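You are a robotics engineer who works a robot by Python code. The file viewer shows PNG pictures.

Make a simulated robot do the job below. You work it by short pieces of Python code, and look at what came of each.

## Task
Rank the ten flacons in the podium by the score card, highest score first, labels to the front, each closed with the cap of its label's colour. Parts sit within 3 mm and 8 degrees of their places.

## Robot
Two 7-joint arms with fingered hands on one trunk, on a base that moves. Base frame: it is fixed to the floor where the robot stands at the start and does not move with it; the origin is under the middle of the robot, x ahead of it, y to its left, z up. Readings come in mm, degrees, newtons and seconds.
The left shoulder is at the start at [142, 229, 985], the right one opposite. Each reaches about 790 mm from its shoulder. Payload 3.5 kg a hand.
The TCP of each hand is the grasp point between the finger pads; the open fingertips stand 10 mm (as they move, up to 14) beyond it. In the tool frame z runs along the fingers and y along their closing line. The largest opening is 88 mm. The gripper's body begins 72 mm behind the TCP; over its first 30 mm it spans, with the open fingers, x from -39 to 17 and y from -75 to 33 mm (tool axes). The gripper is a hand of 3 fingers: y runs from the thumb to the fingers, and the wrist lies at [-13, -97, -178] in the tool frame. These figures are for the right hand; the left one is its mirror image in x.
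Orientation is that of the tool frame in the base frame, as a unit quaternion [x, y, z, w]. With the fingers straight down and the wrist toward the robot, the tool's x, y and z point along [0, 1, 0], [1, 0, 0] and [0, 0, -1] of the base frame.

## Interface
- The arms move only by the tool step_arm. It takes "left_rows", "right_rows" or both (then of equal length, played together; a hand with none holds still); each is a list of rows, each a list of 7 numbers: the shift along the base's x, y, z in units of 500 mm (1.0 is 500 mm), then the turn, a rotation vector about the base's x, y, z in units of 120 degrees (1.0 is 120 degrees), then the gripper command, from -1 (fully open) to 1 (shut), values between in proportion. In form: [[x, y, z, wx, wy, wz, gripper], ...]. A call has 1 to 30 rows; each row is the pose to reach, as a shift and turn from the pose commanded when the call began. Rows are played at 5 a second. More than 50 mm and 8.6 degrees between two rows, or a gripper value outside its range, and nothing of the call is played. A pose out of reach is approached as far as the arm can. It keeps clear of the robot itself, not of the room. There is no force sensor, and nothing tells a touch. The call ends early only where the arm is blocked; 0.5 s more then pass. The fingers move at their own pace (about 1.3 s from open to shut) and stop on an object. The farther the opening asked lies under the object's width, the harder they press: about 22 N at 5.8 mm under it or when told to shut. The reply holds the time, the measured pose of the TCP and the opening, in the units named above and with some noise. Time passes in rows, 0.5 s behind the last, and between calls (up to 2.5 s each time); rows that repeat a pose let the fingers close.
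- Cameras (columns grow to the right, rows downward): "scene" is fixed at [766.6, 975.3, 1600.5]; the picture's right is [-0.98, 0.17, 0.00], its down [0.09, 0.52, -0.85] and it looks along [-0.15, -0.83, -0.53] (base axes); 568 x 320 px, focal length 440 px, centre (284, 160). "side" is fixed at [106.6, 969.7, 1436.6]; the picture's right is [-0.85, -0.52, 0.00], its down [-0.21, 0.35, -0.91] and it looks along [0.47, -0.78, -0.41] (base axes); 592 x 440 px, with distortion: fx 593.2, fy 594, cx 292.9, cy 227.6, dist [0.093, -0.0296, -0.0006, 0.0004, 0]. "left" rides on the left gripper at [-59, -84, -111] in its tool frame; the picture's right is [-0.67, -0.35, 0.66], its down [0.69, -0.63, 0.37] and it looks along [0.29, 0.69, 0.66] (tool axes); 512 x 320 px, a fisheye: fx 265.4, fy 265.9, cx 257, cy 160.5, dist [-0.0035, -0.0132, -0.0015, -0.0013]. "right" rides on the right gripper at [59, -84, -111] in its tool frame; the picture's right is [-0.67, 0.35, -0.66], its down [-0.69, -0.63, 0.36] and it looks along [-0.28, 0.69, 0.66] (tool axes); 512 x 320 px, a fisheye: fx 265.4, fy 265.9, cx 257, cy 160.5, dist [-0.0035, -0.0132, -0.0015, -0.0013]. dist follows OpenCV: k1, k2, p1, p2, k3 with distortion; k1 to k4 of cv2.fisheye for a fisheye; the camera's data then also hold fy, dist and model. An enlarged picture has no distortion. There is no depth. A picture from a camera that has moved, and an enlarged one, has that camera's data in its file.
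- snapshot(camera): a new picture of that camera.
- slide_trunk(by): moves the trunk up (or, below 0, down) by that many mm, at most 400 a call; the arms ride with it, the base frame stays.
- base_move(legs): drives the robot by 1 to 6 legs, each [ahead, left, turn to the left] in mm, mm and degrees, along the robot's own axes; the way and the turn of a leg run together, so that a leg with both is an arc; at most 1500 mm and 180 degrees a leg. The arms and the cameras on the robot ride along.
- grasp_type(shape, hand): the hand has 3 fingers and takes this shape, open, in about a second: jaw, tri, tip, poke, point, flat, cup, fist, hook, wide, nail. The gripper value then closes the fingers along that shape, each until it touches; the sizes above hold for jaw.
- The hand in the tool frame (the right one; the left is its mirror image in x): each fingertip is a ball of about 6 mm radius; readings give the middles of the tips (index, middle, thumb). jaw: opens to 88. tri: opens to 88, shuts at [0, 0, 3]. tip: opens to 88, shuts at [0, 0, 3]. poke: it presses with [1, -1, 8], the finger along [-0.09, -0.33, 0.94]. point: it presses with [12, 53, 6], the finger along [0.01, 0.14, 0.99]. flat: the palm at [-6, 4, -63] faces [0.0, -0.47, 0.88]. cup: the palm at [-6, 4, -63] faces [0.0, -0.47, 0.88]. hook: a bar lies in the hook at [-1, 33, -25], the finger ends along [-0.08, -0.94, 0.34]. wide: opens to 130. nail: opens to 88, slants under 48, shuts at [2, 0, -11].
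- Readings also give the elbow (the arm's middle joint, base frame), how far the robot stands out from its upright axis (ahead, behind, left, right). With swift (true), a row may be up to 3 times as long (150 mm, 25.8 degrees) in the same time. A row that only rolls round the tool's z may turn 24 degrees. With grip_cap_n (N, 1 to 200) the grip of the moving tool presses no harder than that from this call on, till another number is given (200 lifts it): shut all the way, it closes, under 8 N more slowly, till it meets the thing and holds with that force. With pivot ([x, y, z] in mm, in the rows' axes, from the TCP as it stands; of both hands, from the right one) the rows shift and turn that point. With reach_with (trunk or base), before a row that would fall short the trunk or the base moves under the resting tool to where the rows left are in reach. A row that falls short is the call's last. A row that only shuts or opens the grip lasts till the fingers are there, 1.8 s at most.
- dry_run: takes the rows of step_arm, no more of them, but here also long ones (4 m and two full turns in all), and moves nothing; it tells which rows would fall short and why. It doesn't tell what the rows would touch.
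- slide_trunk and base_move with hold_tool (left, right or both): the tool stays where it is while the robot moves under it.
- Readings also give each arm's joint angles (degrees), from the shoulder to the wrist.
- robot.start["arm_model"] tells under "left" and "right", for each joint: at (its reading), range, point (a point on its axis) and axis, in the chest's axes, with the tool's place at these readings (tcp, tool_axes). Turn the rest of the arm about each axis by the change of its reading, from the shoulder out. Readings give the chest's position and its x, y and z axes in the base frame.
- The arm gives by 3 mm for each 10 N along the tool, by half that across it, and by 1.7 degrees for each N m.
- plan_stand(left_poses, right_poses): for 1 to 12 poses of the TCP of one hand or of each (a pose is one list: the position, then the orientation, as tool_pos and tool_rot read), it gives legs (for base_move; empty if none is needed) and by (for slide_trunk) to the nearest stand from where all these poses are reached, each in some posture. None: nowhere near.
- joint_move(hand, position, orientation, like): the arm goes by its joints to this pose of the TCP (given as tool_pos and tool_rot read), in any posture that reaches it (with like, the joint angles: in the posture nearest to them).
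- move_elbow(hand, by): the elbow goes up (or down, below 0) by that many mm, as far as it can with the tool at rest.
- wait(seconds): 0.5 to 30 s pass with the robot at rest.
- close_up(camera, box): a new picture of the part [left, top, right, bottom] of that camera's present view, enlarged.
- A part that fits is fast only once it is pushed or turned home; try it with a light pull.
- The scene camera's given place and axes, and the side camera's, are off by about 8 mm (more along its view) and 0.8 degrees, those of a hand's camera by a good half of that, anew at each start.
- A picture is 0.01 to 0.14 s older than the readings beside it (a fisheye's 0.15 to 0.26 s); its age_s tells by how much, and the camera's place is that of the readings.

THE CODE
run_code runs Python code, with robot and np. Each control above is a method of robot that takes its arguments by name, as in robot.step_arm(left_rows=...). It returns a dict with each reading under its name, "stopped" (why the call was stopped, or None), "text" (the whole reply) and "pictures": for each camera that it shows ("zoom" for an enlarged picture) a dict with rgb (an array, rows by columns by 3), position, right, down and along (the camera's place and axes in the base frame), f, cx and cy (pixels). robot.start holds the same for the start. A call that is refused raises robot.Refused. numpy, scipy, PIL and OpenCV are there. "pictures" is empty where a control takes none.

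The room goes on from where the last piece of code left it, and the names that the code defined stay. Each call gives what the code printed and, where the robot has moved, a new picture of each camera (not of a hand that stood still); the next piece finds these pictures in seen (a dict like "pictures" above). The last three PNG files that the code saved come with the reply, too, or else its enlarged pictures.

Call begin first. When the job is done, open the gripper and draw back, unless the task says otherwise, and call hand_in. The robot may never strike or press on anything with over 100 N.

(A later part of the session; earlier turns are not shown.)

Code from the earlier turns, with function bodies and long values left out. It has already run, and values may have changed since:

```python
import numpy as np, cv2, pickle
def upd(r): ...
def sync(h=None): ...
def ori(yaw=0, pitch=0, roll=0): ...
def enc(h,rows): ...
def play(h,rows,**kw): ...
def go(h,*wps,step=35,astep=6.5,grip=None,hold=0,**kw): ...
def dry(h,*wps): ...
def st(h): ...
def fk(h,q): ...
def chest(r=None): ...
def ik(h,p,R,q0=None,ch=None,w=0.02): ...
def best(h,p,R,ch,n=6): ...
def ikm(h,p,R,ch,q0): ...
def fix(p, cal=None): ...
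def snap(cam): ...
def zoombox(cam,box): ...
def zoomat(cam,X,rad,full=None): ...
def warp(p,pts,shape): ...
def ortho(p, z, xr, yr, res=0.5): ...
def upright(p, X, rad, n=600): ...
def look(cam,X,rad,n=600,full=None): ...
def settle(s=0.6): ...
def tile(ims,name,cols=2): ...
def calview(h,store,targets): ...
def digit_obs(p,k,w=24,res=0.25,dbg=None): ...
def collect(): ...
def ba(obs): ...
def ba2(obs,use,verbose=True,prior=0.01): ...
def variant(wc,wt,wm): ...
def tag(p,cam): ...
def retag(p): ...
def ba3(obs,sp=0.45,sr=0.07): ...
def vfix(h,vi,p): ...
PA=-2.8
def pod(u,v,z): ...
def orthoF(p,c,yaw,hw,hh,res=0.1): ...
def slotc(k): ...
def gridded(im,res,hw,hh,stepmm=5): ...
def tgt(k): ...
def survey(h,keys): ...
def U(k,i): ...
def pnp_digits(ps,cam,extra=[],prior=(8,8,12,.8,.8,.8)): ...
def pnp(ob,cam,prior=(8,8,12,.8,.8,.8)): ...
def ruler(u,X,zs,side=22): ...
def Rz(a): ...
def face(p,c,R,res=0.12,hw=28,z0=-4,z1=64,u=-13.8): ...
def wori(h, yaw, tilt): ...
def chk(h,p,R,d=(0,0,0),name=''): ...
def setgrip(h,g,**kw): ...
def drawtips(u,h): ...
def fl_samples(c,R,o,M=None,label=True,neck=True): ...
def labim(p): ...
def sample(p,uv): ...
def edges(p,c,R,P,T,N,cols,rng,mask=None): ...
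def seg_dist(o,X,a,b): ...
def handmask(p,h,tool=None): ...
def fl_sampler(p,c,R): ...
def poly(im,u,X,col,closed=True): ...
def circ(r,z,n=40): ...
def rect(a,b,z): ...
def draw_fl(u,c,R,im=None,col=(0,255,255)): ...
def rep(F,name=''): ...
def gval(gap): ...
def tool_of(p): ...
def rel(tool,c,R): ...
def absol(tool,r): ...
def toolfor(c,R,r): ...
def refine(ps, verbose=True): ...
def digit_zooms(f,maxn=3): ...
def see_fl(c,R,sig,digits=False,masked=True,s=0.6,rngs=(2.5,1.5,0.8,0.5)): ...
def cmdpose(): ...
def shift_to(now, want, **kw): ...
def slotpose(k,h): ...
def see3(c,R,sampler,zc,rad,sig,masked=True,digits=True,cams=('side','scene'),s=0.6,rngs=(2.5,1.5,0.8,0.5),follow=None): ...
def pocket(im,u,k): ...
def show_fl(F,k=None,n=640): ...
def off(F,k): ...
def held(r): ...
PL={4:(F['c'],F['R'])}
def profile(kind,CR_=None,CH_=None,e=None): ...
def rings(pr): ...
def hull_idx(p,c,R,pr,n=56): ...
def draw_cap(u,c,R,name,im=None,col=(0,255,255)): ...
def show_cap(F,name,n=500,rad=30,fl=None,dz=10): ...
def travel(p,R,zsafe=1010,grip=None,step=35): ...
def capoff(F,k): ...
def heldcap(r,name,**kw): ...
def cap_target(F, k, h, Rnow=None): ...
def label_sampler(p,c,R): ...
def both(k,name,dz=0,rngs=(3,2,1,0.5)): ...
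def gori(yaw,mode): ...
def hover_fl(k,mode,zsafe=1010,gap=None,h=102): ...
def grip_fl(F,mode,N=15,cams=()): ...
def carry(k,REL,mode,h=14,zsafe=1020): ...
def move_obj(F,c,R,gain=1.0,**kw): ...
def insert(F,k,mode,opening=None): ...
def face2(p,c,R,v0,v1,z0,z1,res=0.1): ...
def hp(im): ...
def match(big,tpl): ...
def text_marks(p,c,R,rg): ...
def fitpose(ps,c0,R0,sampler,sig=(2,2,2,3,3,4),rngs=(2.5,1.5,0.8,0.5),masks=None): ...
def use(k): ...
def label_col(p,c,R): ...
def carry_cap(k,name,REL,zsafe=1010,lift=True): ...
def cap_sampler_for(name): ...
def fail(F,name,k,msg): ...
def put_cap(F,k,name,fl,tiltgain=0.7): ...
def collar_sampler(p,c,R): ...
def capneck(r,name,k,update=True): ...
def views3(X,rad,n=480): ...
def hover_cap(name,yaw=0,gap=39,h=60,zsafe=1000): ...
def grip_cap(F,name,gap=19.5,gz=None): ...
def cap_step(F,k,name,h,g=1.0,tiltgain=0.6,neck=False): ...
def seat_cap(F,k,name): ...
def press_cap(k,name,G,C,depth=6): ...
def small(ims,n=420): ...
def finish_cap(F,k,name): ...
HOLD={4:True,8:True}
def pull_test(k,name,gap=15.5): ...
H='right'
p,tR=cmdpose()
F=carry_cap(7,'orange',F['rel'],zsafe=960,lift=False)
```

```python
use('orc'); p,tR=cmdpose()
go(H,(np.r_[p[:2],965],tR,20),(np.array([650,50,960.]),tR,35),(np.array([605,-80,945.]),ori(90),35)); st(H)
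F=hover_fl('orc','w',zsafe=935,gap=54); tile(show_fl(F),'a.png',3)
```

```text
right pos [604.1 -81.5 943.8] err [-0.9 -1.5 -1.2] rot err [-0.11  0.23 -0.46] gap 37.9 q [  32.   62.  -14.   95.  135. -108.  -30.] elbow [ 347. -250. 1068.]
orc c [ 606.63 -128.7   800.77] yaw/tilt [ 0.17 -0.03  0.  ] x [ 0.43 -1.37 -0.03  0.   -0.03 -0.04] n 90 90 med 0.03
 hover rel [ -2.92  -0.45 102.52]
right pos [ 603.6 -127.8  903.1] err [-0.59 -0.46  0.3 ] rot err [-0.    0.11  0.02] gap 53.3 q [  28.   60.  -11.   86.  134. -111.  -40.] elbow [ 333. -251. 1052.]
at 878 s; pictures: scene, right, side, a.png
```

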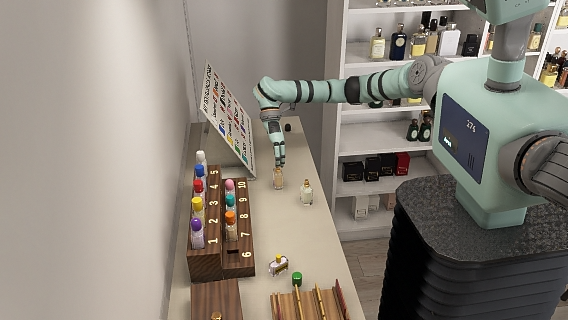

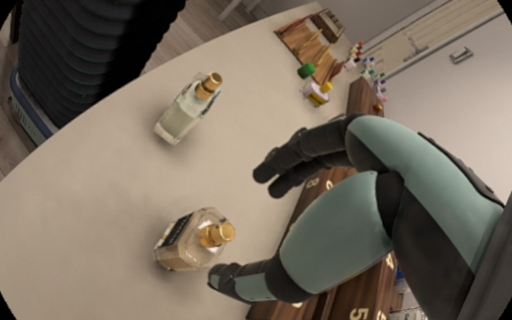

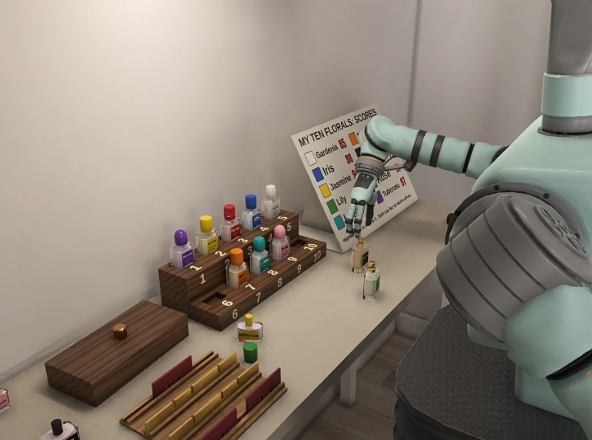

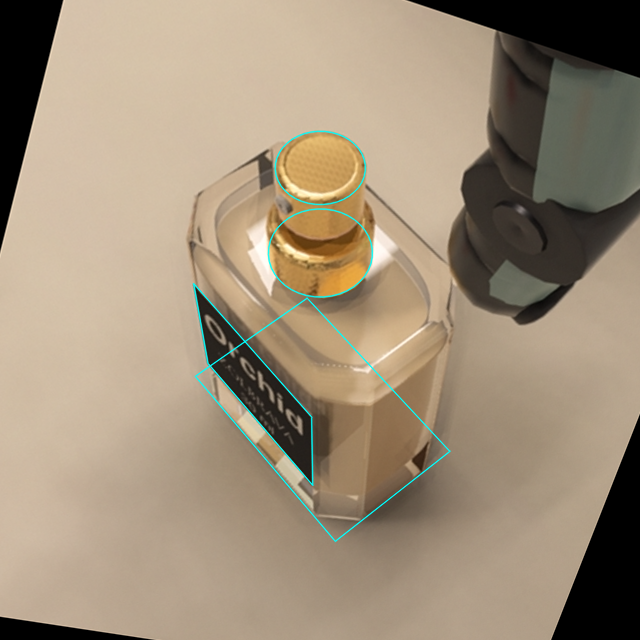

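```python
F=grip_fl(F,'w'); tile(small(F['ims']),'a.png',3); st(H)
```

```text
low rel [-1.3  -1.34 37.02] [77] 77
 held c [ 607.29 -129.09  800.56] yaw/tilt [ 0.11 -0.03  0.06] x [ 0.21 -0.79 -0.63  0.07 -0.02 -0.16] n 73 73 med 0.03
 held rel [-2.29 -0.63 36.87] gap 35.4 [[4.7, 24.1, 3.1], [-9.1, 23.7, 3.6], [-0.6, -25.0, 3.4]]
right pos [ 605.8 -127.7  837.7] err [ 1.48  1.19 -0.46] rot err [-0.    0.11  0.02] gap 35.4 q [  25.   53.  -12.   79.  126. -108.  -49.] elbow [ 328. -231. 1021.]
at 884 s; pictures: scene, right, side, a.png
```

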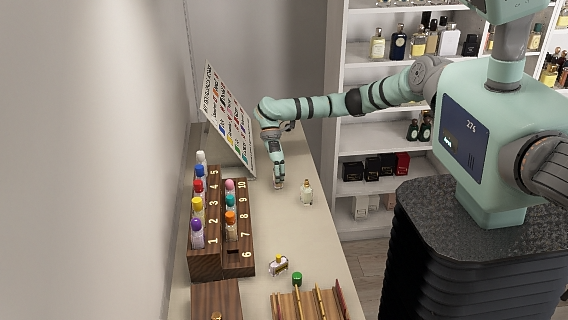

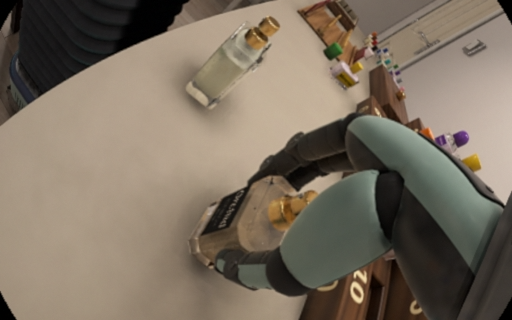

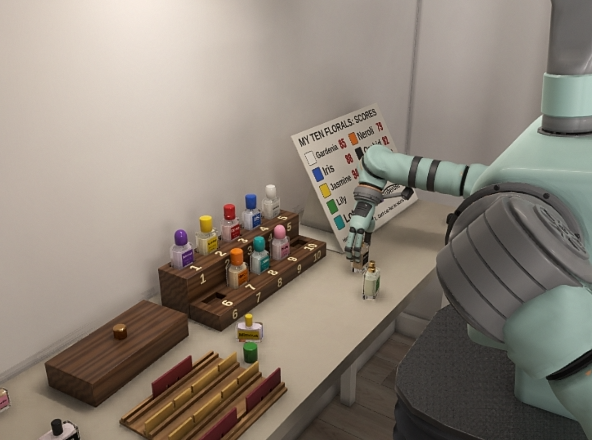

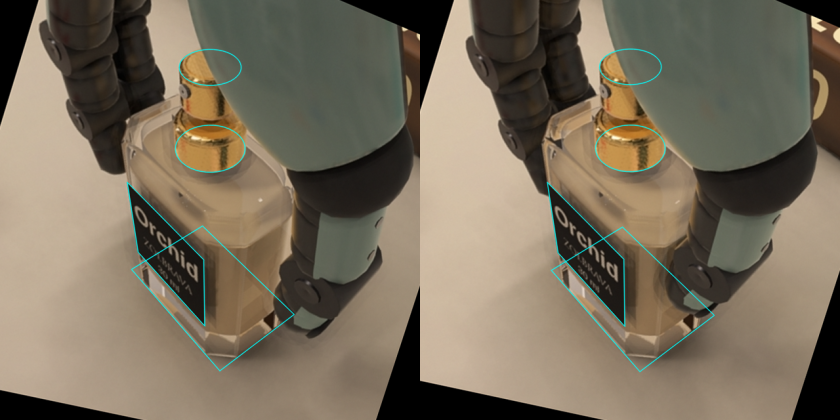

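```python
F=carry(6,F['rel'],'w',zsafe=985); F=held(F['rel']); off(F,6); tile(show_fl(F,6),'a.png',3)
```

```text
slot 6 offset u,v,h [-1.53  0.27 15.49] turn [-0.56  0.43 -0.04] n [71, 83, 2] 153 med 0.04 rel [-2.6  -1.08 36.9 ] gap 34.2
right pos [766.3 188.9 888.5] err [0.   0.54 0.73] rot err [-0.22  0.35 -0.18] gap 34.2 q [ 69.  17. -32.  41. 105. -91. -39.] elbow [ 505.  -10. 1078.]
  slot 6 offset u,v,h [-1.08  0.25 15.47] turn [-0.51  0.33  0.67] n [69, 82, 3] 151 med 0.05 rel [-3.   -1.1  36.93] gap 34.2
at 893 s; pictures: scene, right, side, a.png
```

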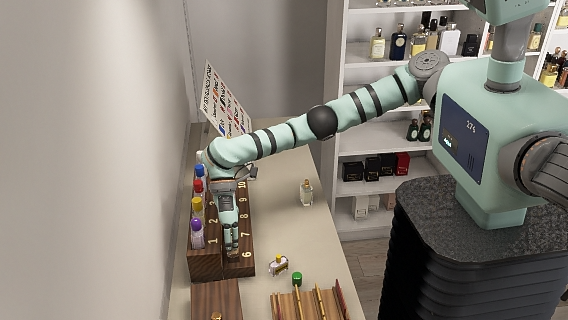

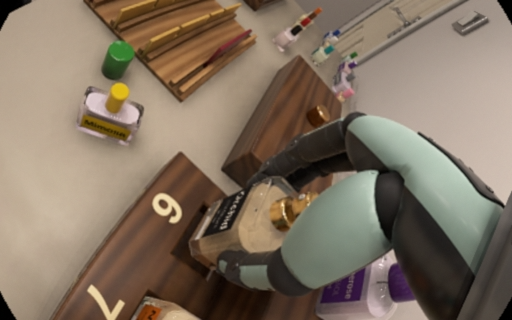

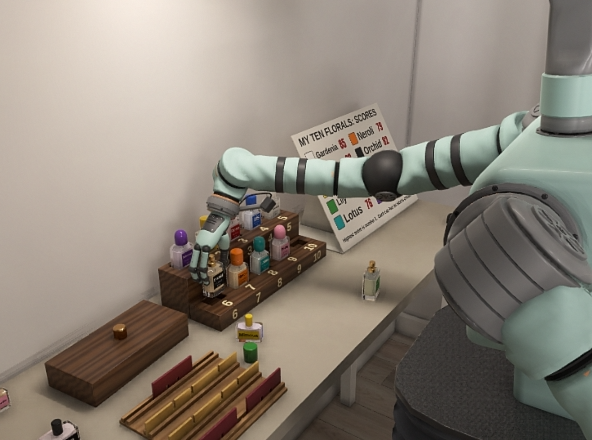

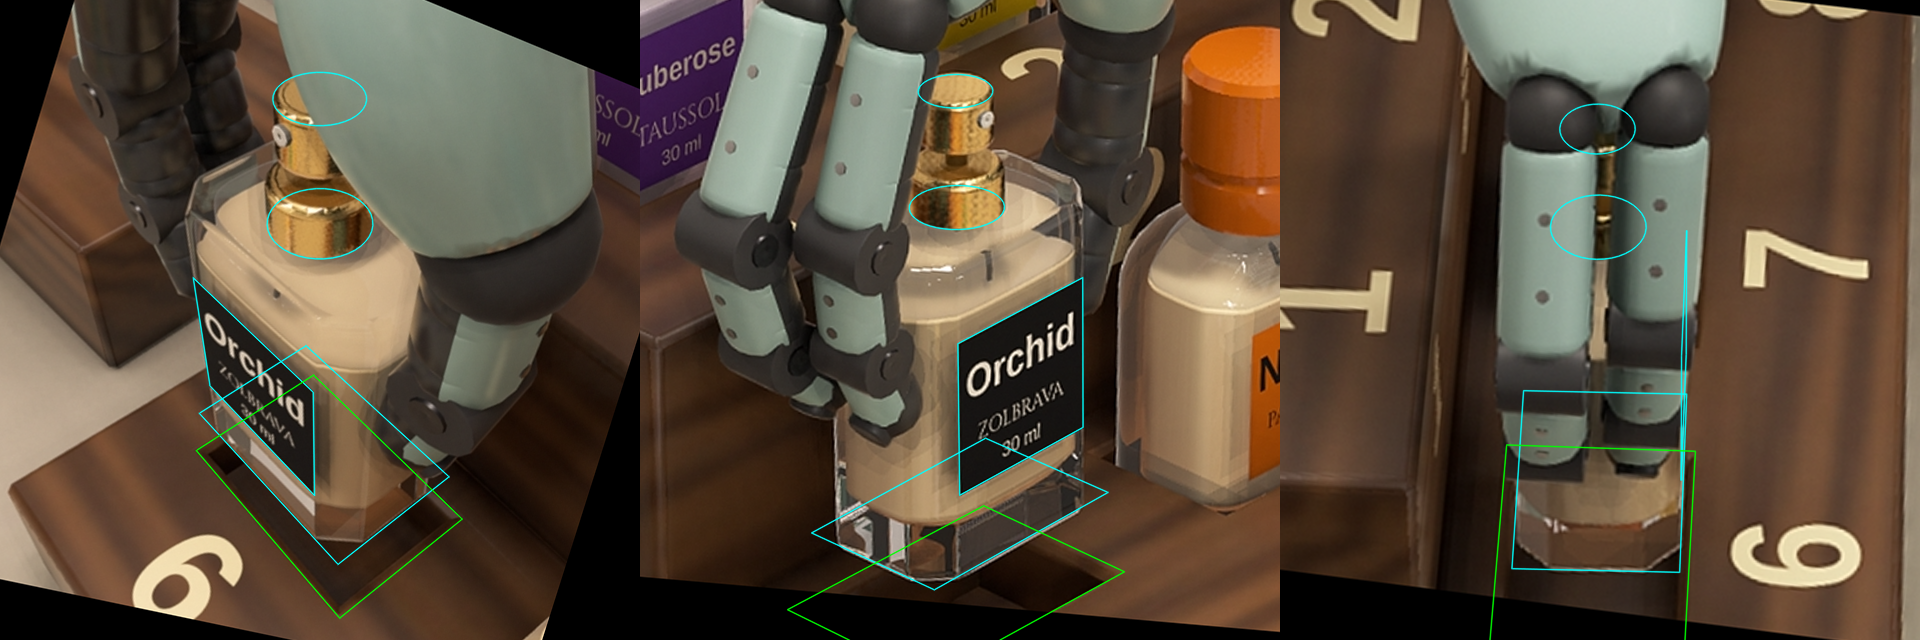

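```python
F=insert(F,6,'w',opening=49); st(H)
```

```text
slot 6 offset u,v,h [-0.48  0.18  3.19] turn [0.6  0.28 0.25] n [72, 82, 3] 152 med 0.03 rel [-2.34 -1.31 36.21] gap 34.7
  slot 6 offset u,v,h [-0.22  0.71 -5.07] turn [ 0.68  0.55 -0.97] n [72, 87, 2] 158 med 0.03 rel [-1.91 -0.82 37.1 ] gap 34.6
  slot 6 offset u,v,h [ -0.16  -0.12 -13.25] turn [ 0.34  0.07 -1.06] n [70, 86, 1] 154 med 0.04 rel [-2.19 -0.77 37.18] gap 34.6
placed:
  slot 6 offset u,v,h [ -0.27  -0.08 -13.31] turn [ 0.23 -0.05 -0.98] n [81, 87, 17] 185 med 0.03 rel [ -2.14  -1.35 109.31] gap 50.0
right pos [766.7 187.6 932.7] err [-0.78  0.28  2.04] rot err [0.19 0.11 0.04] gap 50.0 q [ 70.  20. -31.  48. 107. -95. -32.] elbow [ 506.  -21. 1092.]
at 901 s; pictures: scene, right, side, b.png
```

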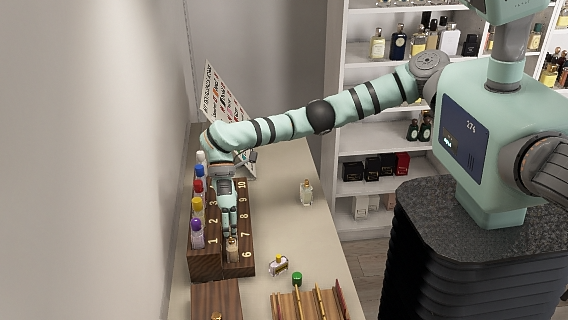

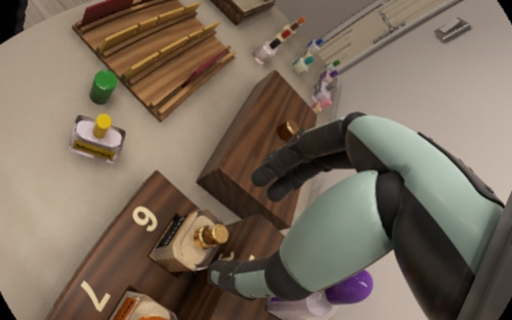

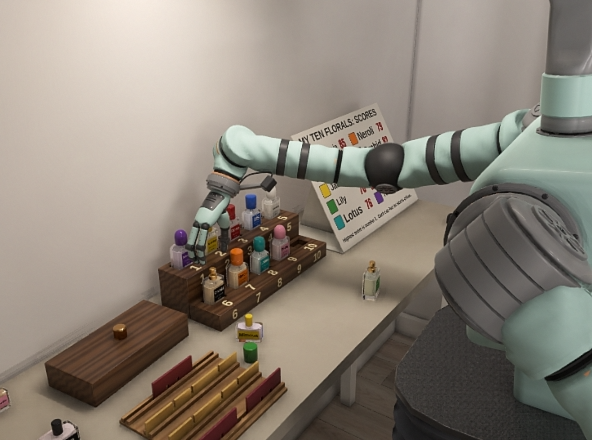

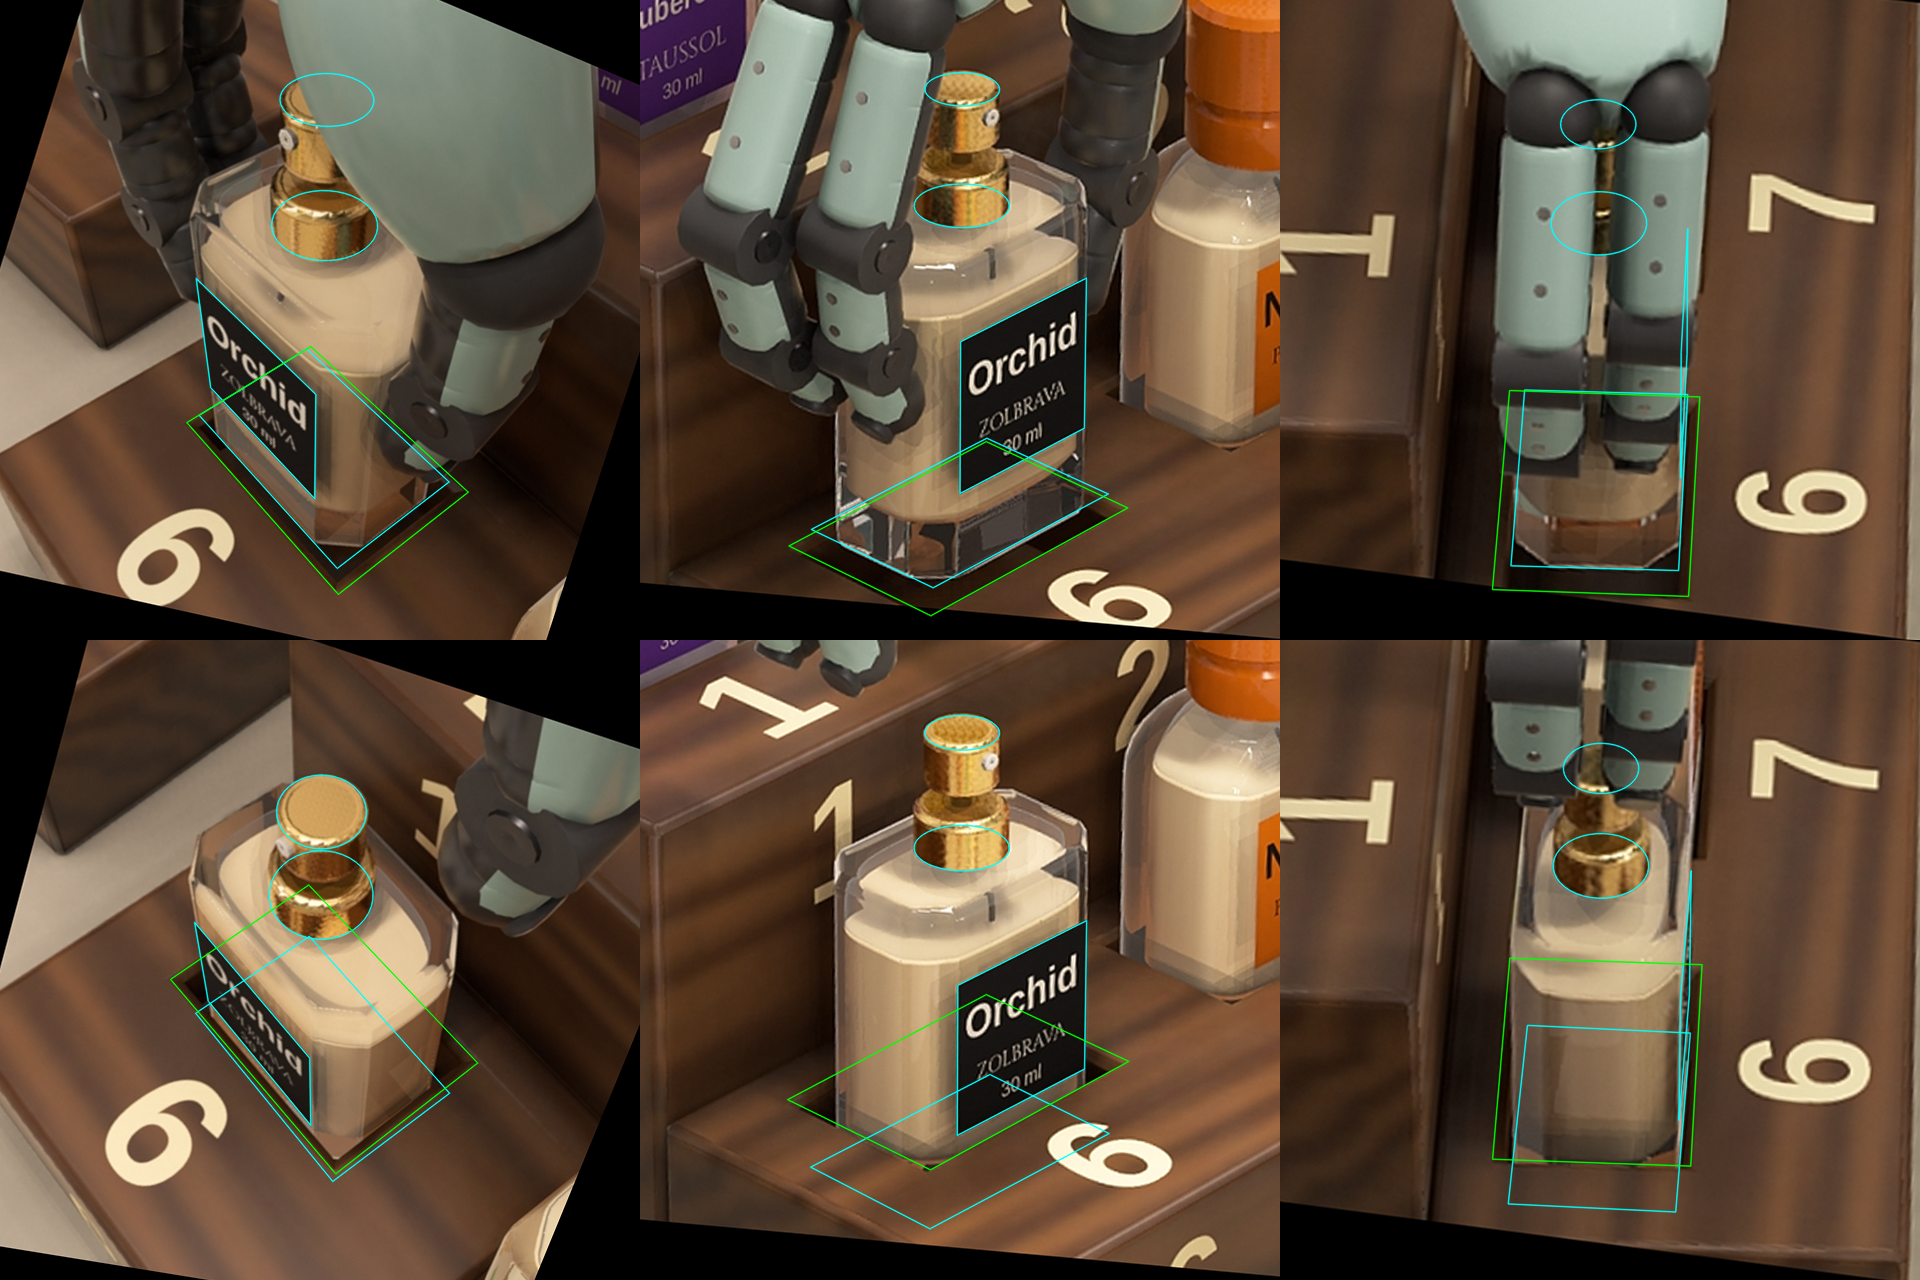

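```python
p,tR=cmdpose()
w=[(np.r_[p[:2],955],tR,20),(np.array([660,110,955.]),tR,35),(np.array([610,-100,940.]),ori(25),35),(np.array([570,-300,900.]),ori(-10),35)]
print(dry(H,*w)); go(H,*w); st(H)
F=hover_cap('black',yaw=-15,zsafe=890); st(H); tile(show_cap(F,'black'),'a.png',3)
```

```text
every row is in reach
right fingertips at the last pose, as now bent (base frame): [[601.0, -300.0, 897.0], [598.0, -314.0, 896.0], [538.0, -294.0, 897.0]]
right pos [ 570.5 -299.9  899.1] err [ 0.5  0.1 -0.9] rot err [ 0.29 -0.35 -0.23] gap 50.0 q [-10.  66.  16. 103.  77. -68.  34.] elbow [ 185. -285. 1069.]
black hover rel [-2.52 -0.37 62.88] c [ 510.41 -483.8   800.76] [40] 35
right pos [ 510.8 -481.6  862.7] err [-1.43  0.79  1.9 ] rot err [ 0.16 -0.02  0.05] gap 39.7 q [ -6.  64.  24.  64.  95. -64.  -8.] elbow [ 197. -285. 1061.]
at 909 s; pictures: scene, right, side, a.png
```

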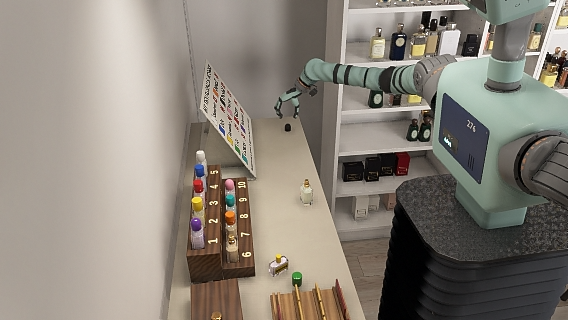

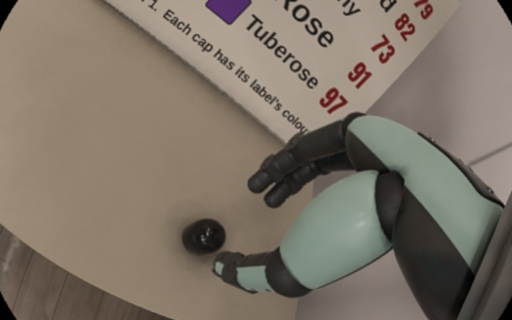

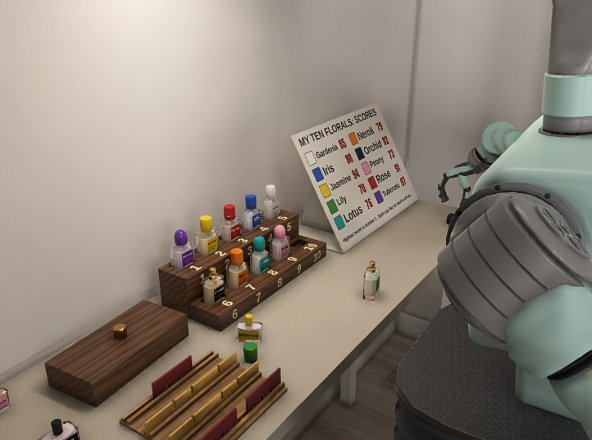

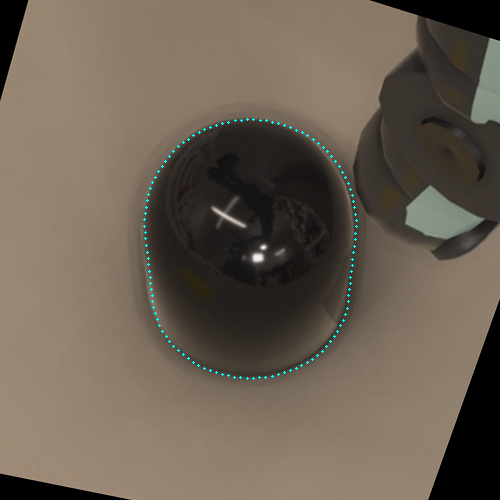

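```python
F=grip_cap(F,'black',gap=16.3,gz=14.3); tile(F['ims'],'a.png',3); st(H)
```

```text
low rel [-2.43 -1.08 11.44] [34] 30
 low rel [-1.86  0.37 14.57] [41] 39
 held rel [-1.69  0.87 14.35] tilt [ 0.16  0.85 -0.  ] [27] 24 gap 19.3 [[5.0, 16.0, 3.3], [-8.4, 14.1, 2.8], [1.2, -14.8, 1.4]]
right pos [ 510.9 -482.2  815. ] err [0.49 1.88 0.5 ] rot err [ 0.16 -0.02  0.05] gap 19.3 q [ -2.  60.  22.  58.  92. -60. -15.] elbow [ 208. -272. 1039.]
at 915 s; pictures: scene, right, side, a.png
```

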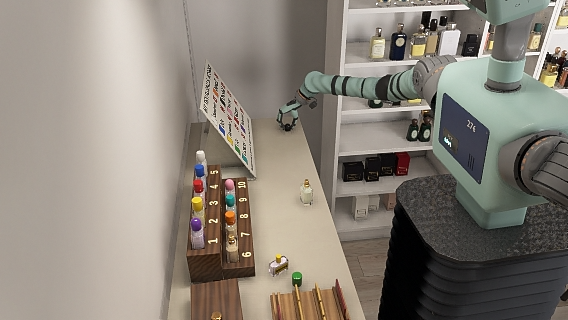

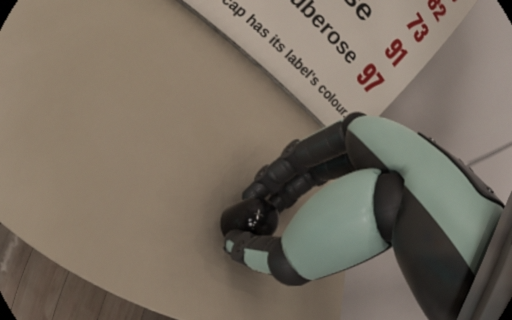

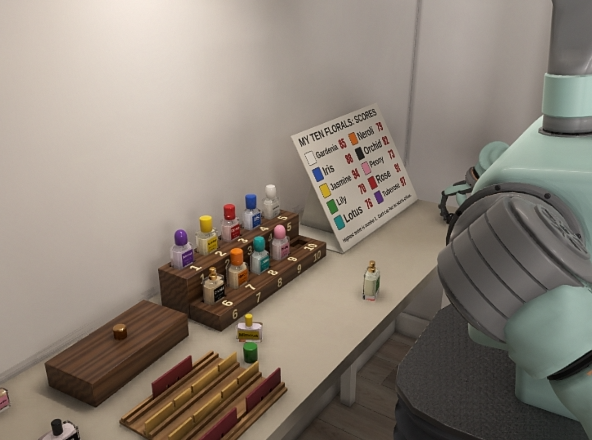

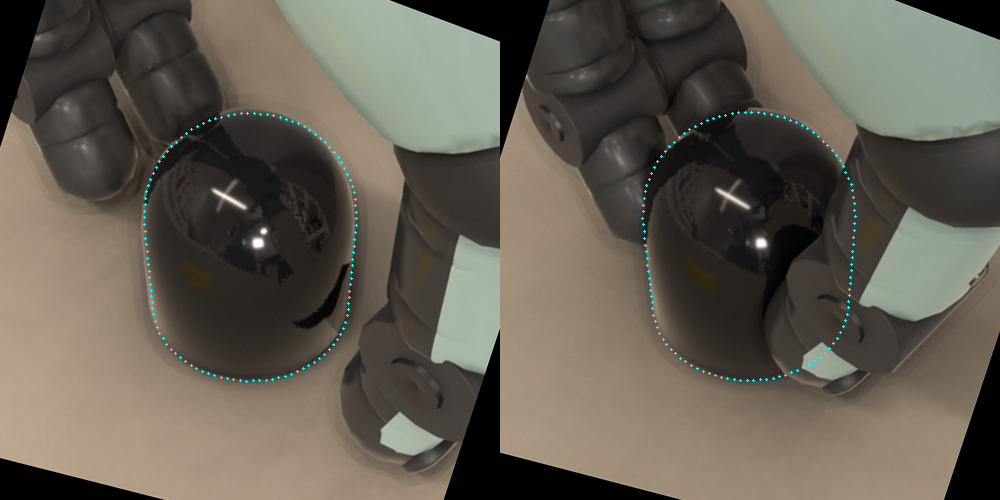

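```python
p,tR=cmdpose(); w=[(p+[0,0,16],tR,6),(p+[0,0,60],tR,18),(np.array([570,-300,905.]),ori(-10),30),(np.array([610,-100,945.]),ori(25),30),(np.array([650,110,930.]),ori(PA+90),30)]
print(dry(H,*w)); go(H,*w); st(H)
F=see3(None,None,cap_sampler_for('black'),12,34,(1.2,1.2,1.2,2.5,2.5,.01),follow=F['rel'],digits=False); print(F['rel'][0],F['per'],F['inl'],F['med'],np.degrees(F['R'].as_rotvec()))
tile(show_cap(F,'black',640,30),'a.png',3)
```

```text
every row is in reach
right fingertips at the last pose, as now bent (base frame): [[645.0, 126.0, 927.0], [659.0, 124.0, 927.0], [648.0, 97.0, 928.0]]
right pos [647.9 111.7 928.7] err [-2.1  1.7 -1.3] rot err [ 0.24  0.34 -0.29] gap 18.5 q [ 49.  41. -32.  94. 113. -96. -14.] elbow [ 433. -156. 1037.]
[-2.22 -0.59 15.31] [26, 30, 6] 51 0.13287284115800851 [ -4.04   2.26 101.89]
at 924 s; pictures: scene, right, side, a.png
```

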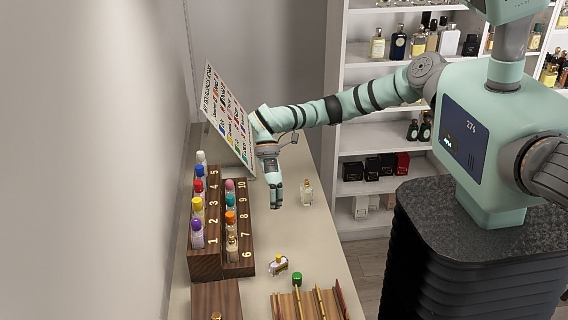

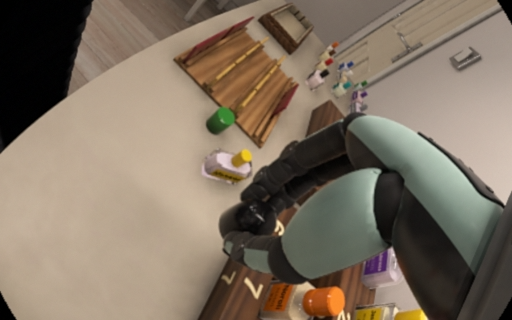

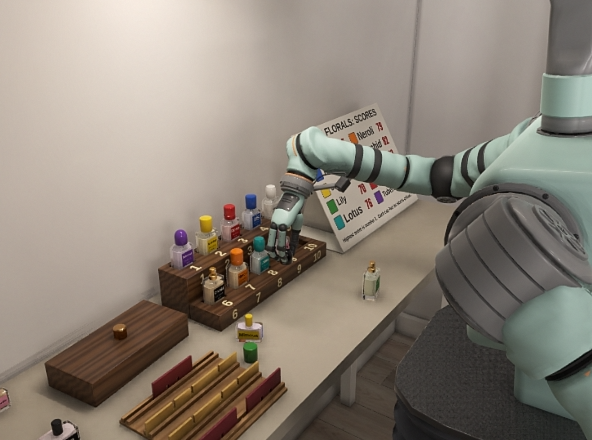

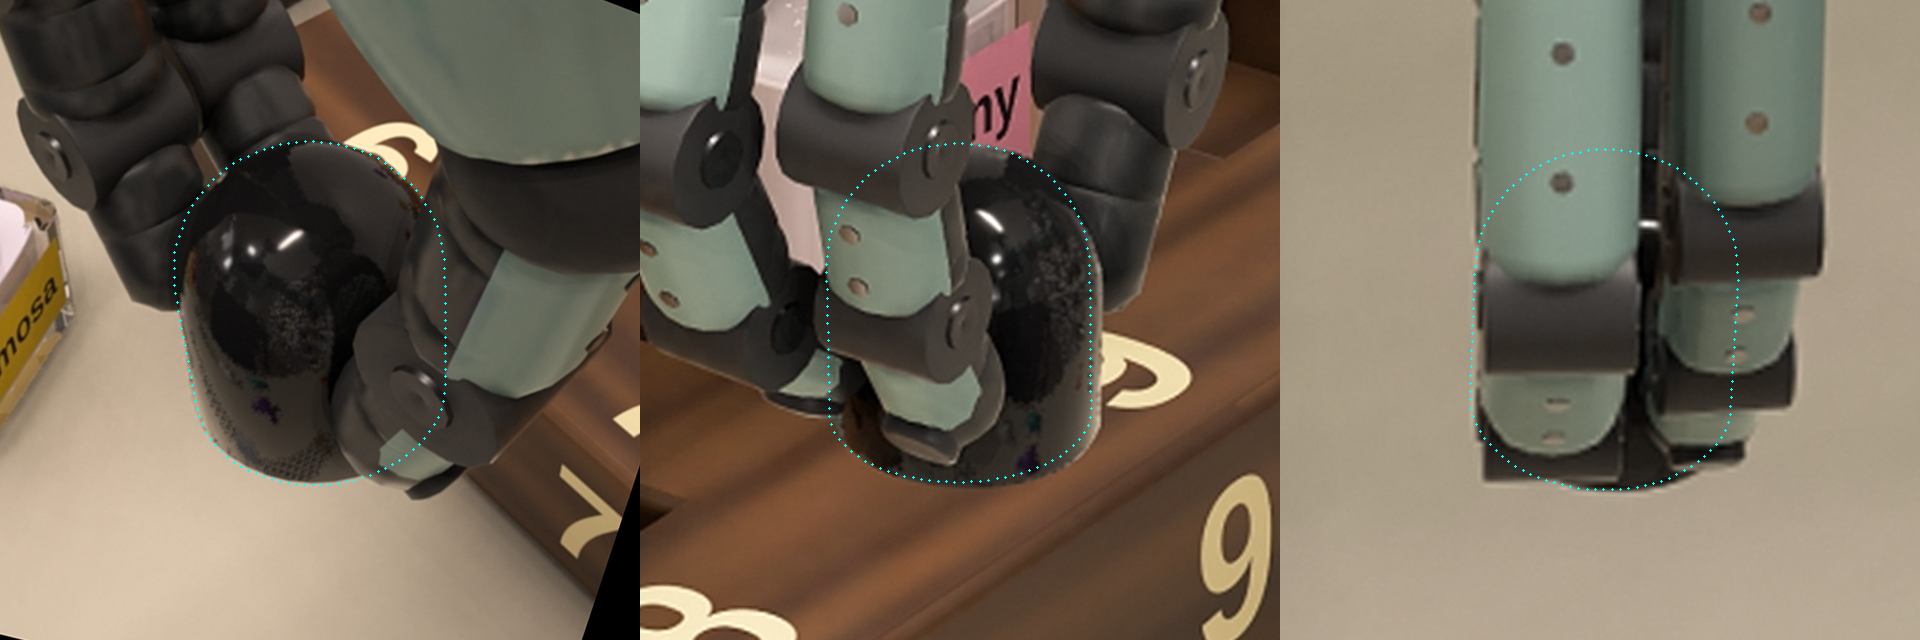

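```python
RELK=F['rel']; print(RELK[0], np.degrees((ori(0)*RELK[1]).as_rotvec()))
F=carry_cap(6,'black',RELK,zsafe=950,lift=False); tile(show_cap(F,'black',640,32,PL[6],3),'a.png',3)
```

```text
[-2.22 -0.59 15.31] [-1.46  4.18 15.01]
  cap over 6 u,v,h [-0.52  2.26 88.89] tilt [-2.19 -3.14] n [27, 28, 4] 50 med 0.1 rel [-2.85 -0.59 15.57] gap 17.2
right pos [766.1 190.  926.9] err [ 0.    1.75 -2.  ] rot err [ 0.24  0.34 -0.29] gap 17.2 q [ 71.  20. -34.  46. 109. -93. -33.] elbow [ 508.  -24. 1088.]
at 928 s; pictures: scene, right, side, a.png
```

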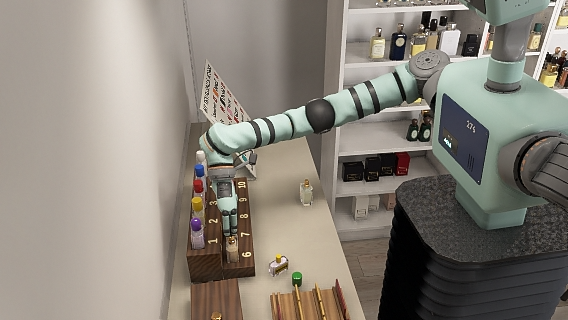

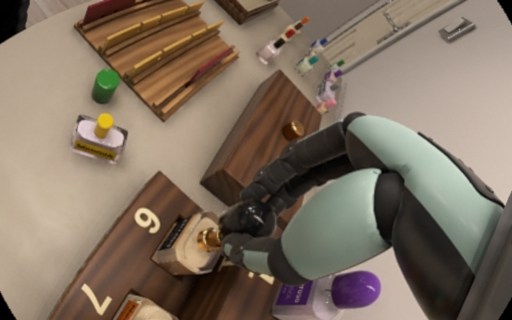

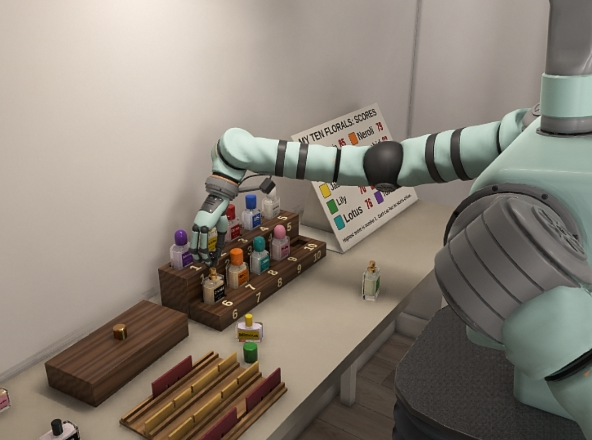

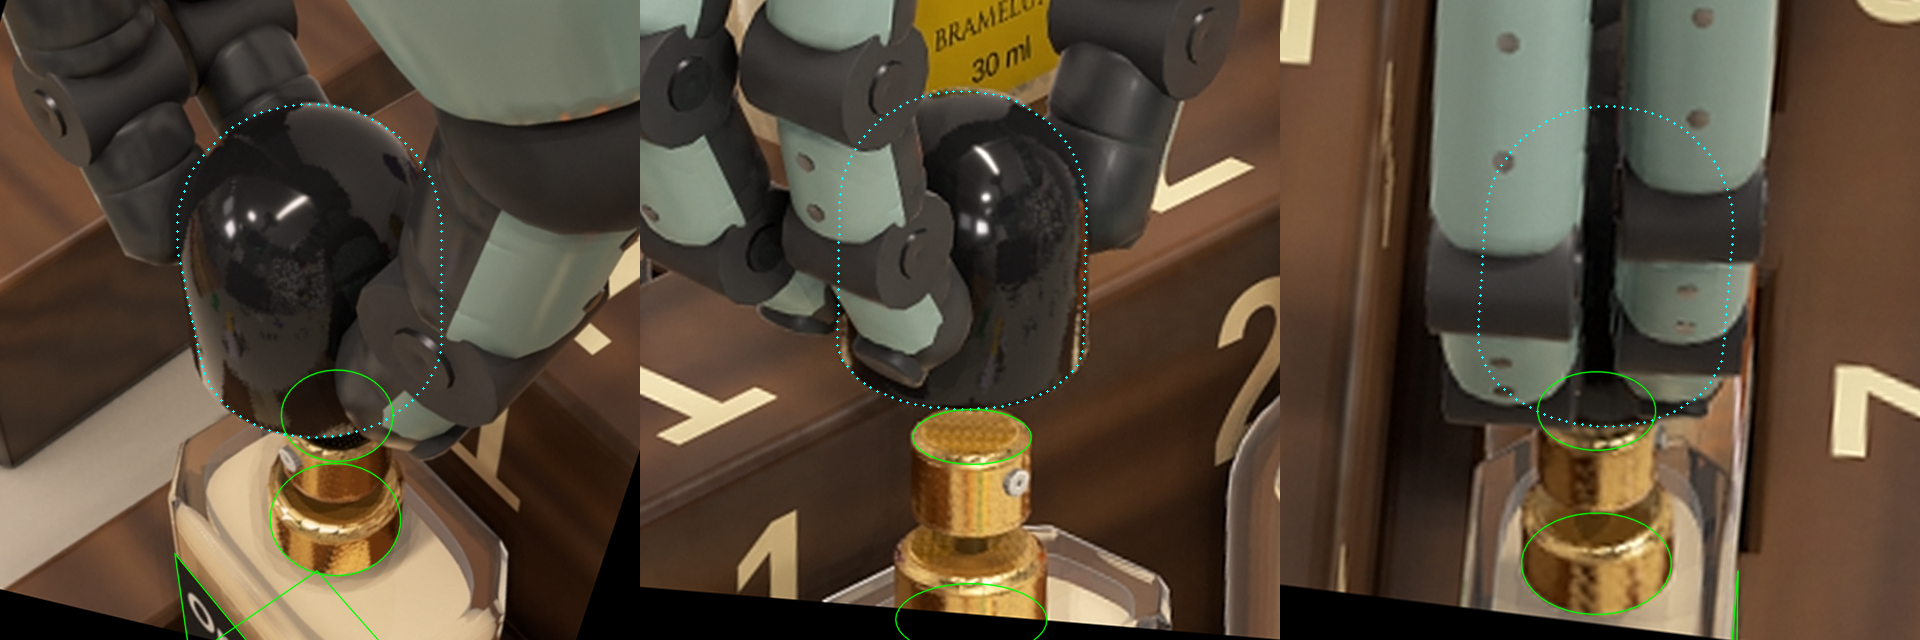

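```python
G,C,i1=seat_cap(F,6,'black'); G,C,d,im2=both(6,'black'); tile(small(i1+im2),'a.png',3); st(H)
```

```text
cap over 6 u,v,h [ 0.48 -0.6  82.86] tilt [-1.58 -2.37] n [27, 31, 7] 51 med 0.09 rel [-3.15 -0.59 15.81] gap 17.1
  cap over 6 u,v,h [ 0.77 -1.82 82.26] tilt [-2.44 -1.44] n [25, 31, 5] 51 med 0.1 rel [-3.   -0.96 15.56] gap 17.1
  cap over 6 u,v,h [-0.34  1.07 81.7 ] tilt [-0.46 -1.08] n [27, 31, 7] 58 med 0.09 rel [-3.05 -0.67 15.59] gap 17.1
  cap over 6 u,v,h [-0.7   0.15 81.97] tilt [ 0.46 -0.42] n [23, 33, 7] 56 med 0.09 rel [-3.07 -0.5  15.67] gap 17.1
   flacon [ -0.24  -0.15 -13.27] [55, 65, 9] 129  cap over 6 u,v,h [ 0.4   0.21 67.01] tilt [0.04 0.14] n [24, 26, 7] 53 med 0.07 rel [-3.02 -0.77 15.71] gap 17.1
  cap over 6 u,v,h [ 0.6  -0.23 63.22] tilt [-2.16 -0.99] n [26, 30, 8] 58 med 0.08 rel [-3.14 -0.52 16.23] gap 15.2
  cap over 6 u,v,h [ 0.04 -0.39 58.53] tilt [-2.   -0.13] n [26, 33, 8] 57 med 0.08 rel [-3.22 -1.09 15.41] gap 16.7
released:
  slot 6 offset u,v,h [ -0.06  -0.01 -13.26] turn [ 0.04 -0.27 -1.18] n [47, 55, 0] 102 med 0.02 rel [-10.92  -4.5  105.09] gap 33.8
  cap on flacon [-0.47 -0.1  57.07] tilt [0.34 0.53 0.  ] 107 100
  slot 6 offset u,v,h [ -0.06  -0.01 -13.26] turn [ 0.04 -0.28 -1.18] n [47, 55, 0] 102 med 0.02 rel [-10.98  -4.51 105.  ] gap 33.8
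  cap on flacon [-0.45 -0.11 57.03] tilt [0.42 0.45 0.  ] 107 98
right pos [766.1 186.3 928.5] err [-0.87  0.17  0.05] rot err [-0.2   0.07 -0.06] gap 33.8 q [ 73.  18. -31.  39. 113. -97. -35.] elbow [ 513.  -11. 1098.]
at 942 s; pictures: scene, right, side, a.png
```

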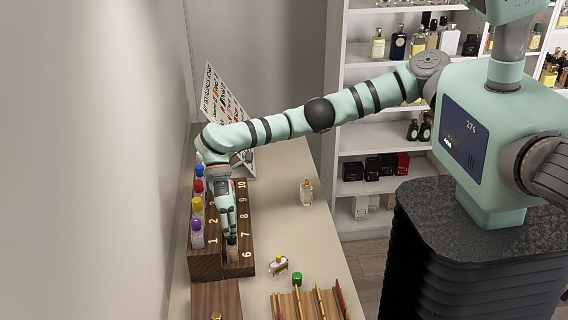

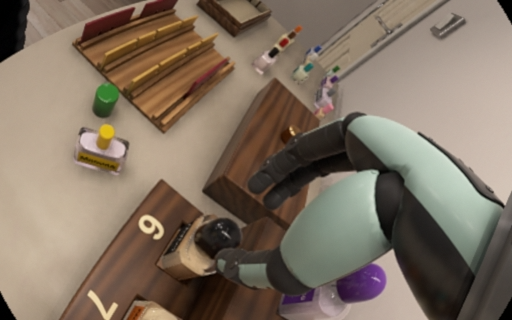

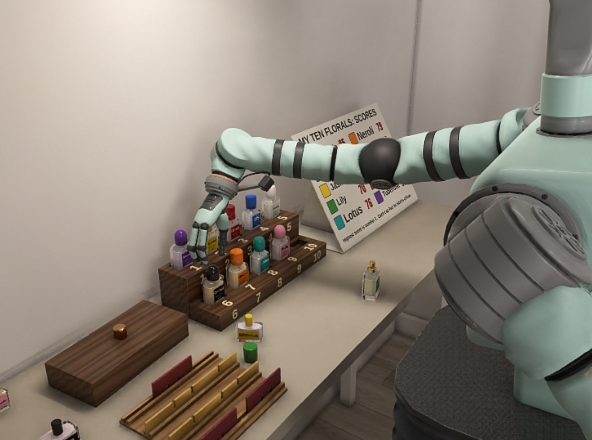

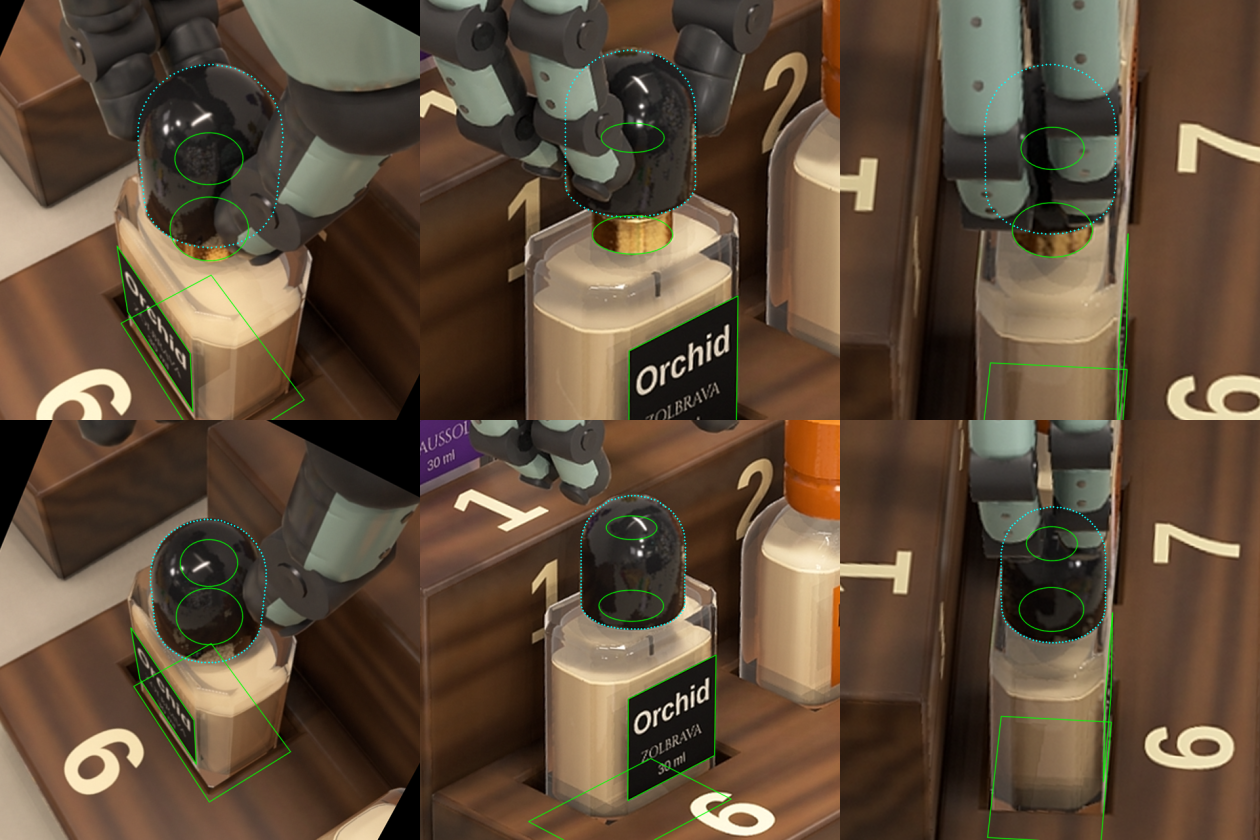

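```python
i2=press_cap(6,'black',G,C); ok,i3,i4=pull_test(6,'black'); HOLD[6]=ok; tile(small(i2+i3+i4),'b.png',3); st(H); print(HOLD)
```

```text
over cap, error [ 0.59 -0.64  0.17]
right pos [767.9 185.7 913.8] err [-0.26  0.67  3.28] rot err [ 0.46  0.1  -0.18] gap 0.0 q [ 70.  19. -33.  43. 108. -93. -36.] elbow [ 509.  -18. 1086.]
  slot 6 offset u,v,h [ -0.1   -0.06 -13.3 ] turn [ 0.03 -0.29 -1.13] n [48, 55, 0] 103 med 0.03 rel [ -2.58   1.26 104.87] gap 38.4
  cap on flacon [ 0.12 -0.21 57.42] tilt [0.45 0.59 0.  ] 104 92
  grip 19.1 [[5.2, 15.0, 3.4], [-10.0, 14.8, 2.8], [-0.4, -13.6, 1.8]]
pull:
  slot 6 offset u,v,h [ -0.11  -0.25 -10.38] turn [-0.39  0.1  -1.8 ] n [51, 55, 0] 106 med 0.03 rel [-1.83  0.1  72.7 ] gap 19.3
  cap on flacon [ 0.55 -0.46 57.49] tilt [-1.91 -0.35  0.  ] 64 59
HOLDS 2.9
  slot 6 offset u,v,h [ -0.13  -0.03 -13.3 ] turn [ 0.09 -0.23 -1.72] n [47, 55, 0] 102 med 0.01 rel [ -2.45   0.22 121.81] gap 37.4
  cap on flacon [ 0.11 -0.22 57.4 ] tilt [ 0.17  1.1  -0.  ] 116 107
right pos [767.3 186.6 945.2] err [-1.73  0.04  0.93] rot err [ 0.24  0.34 -0.18] gap 37.4 q [ 72.  20. -32.  47. 109. -96. -31.] elbow [ 512.  -24. 1097.]
{4: True, 8: True, 9: np.True_, 3: np.True_, 5: np.True_, 2: np.True_, 1: np.True_, 7: np.True_, 6: np.True_}
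at 962 s; pictures: scene, right, side, b.png
```

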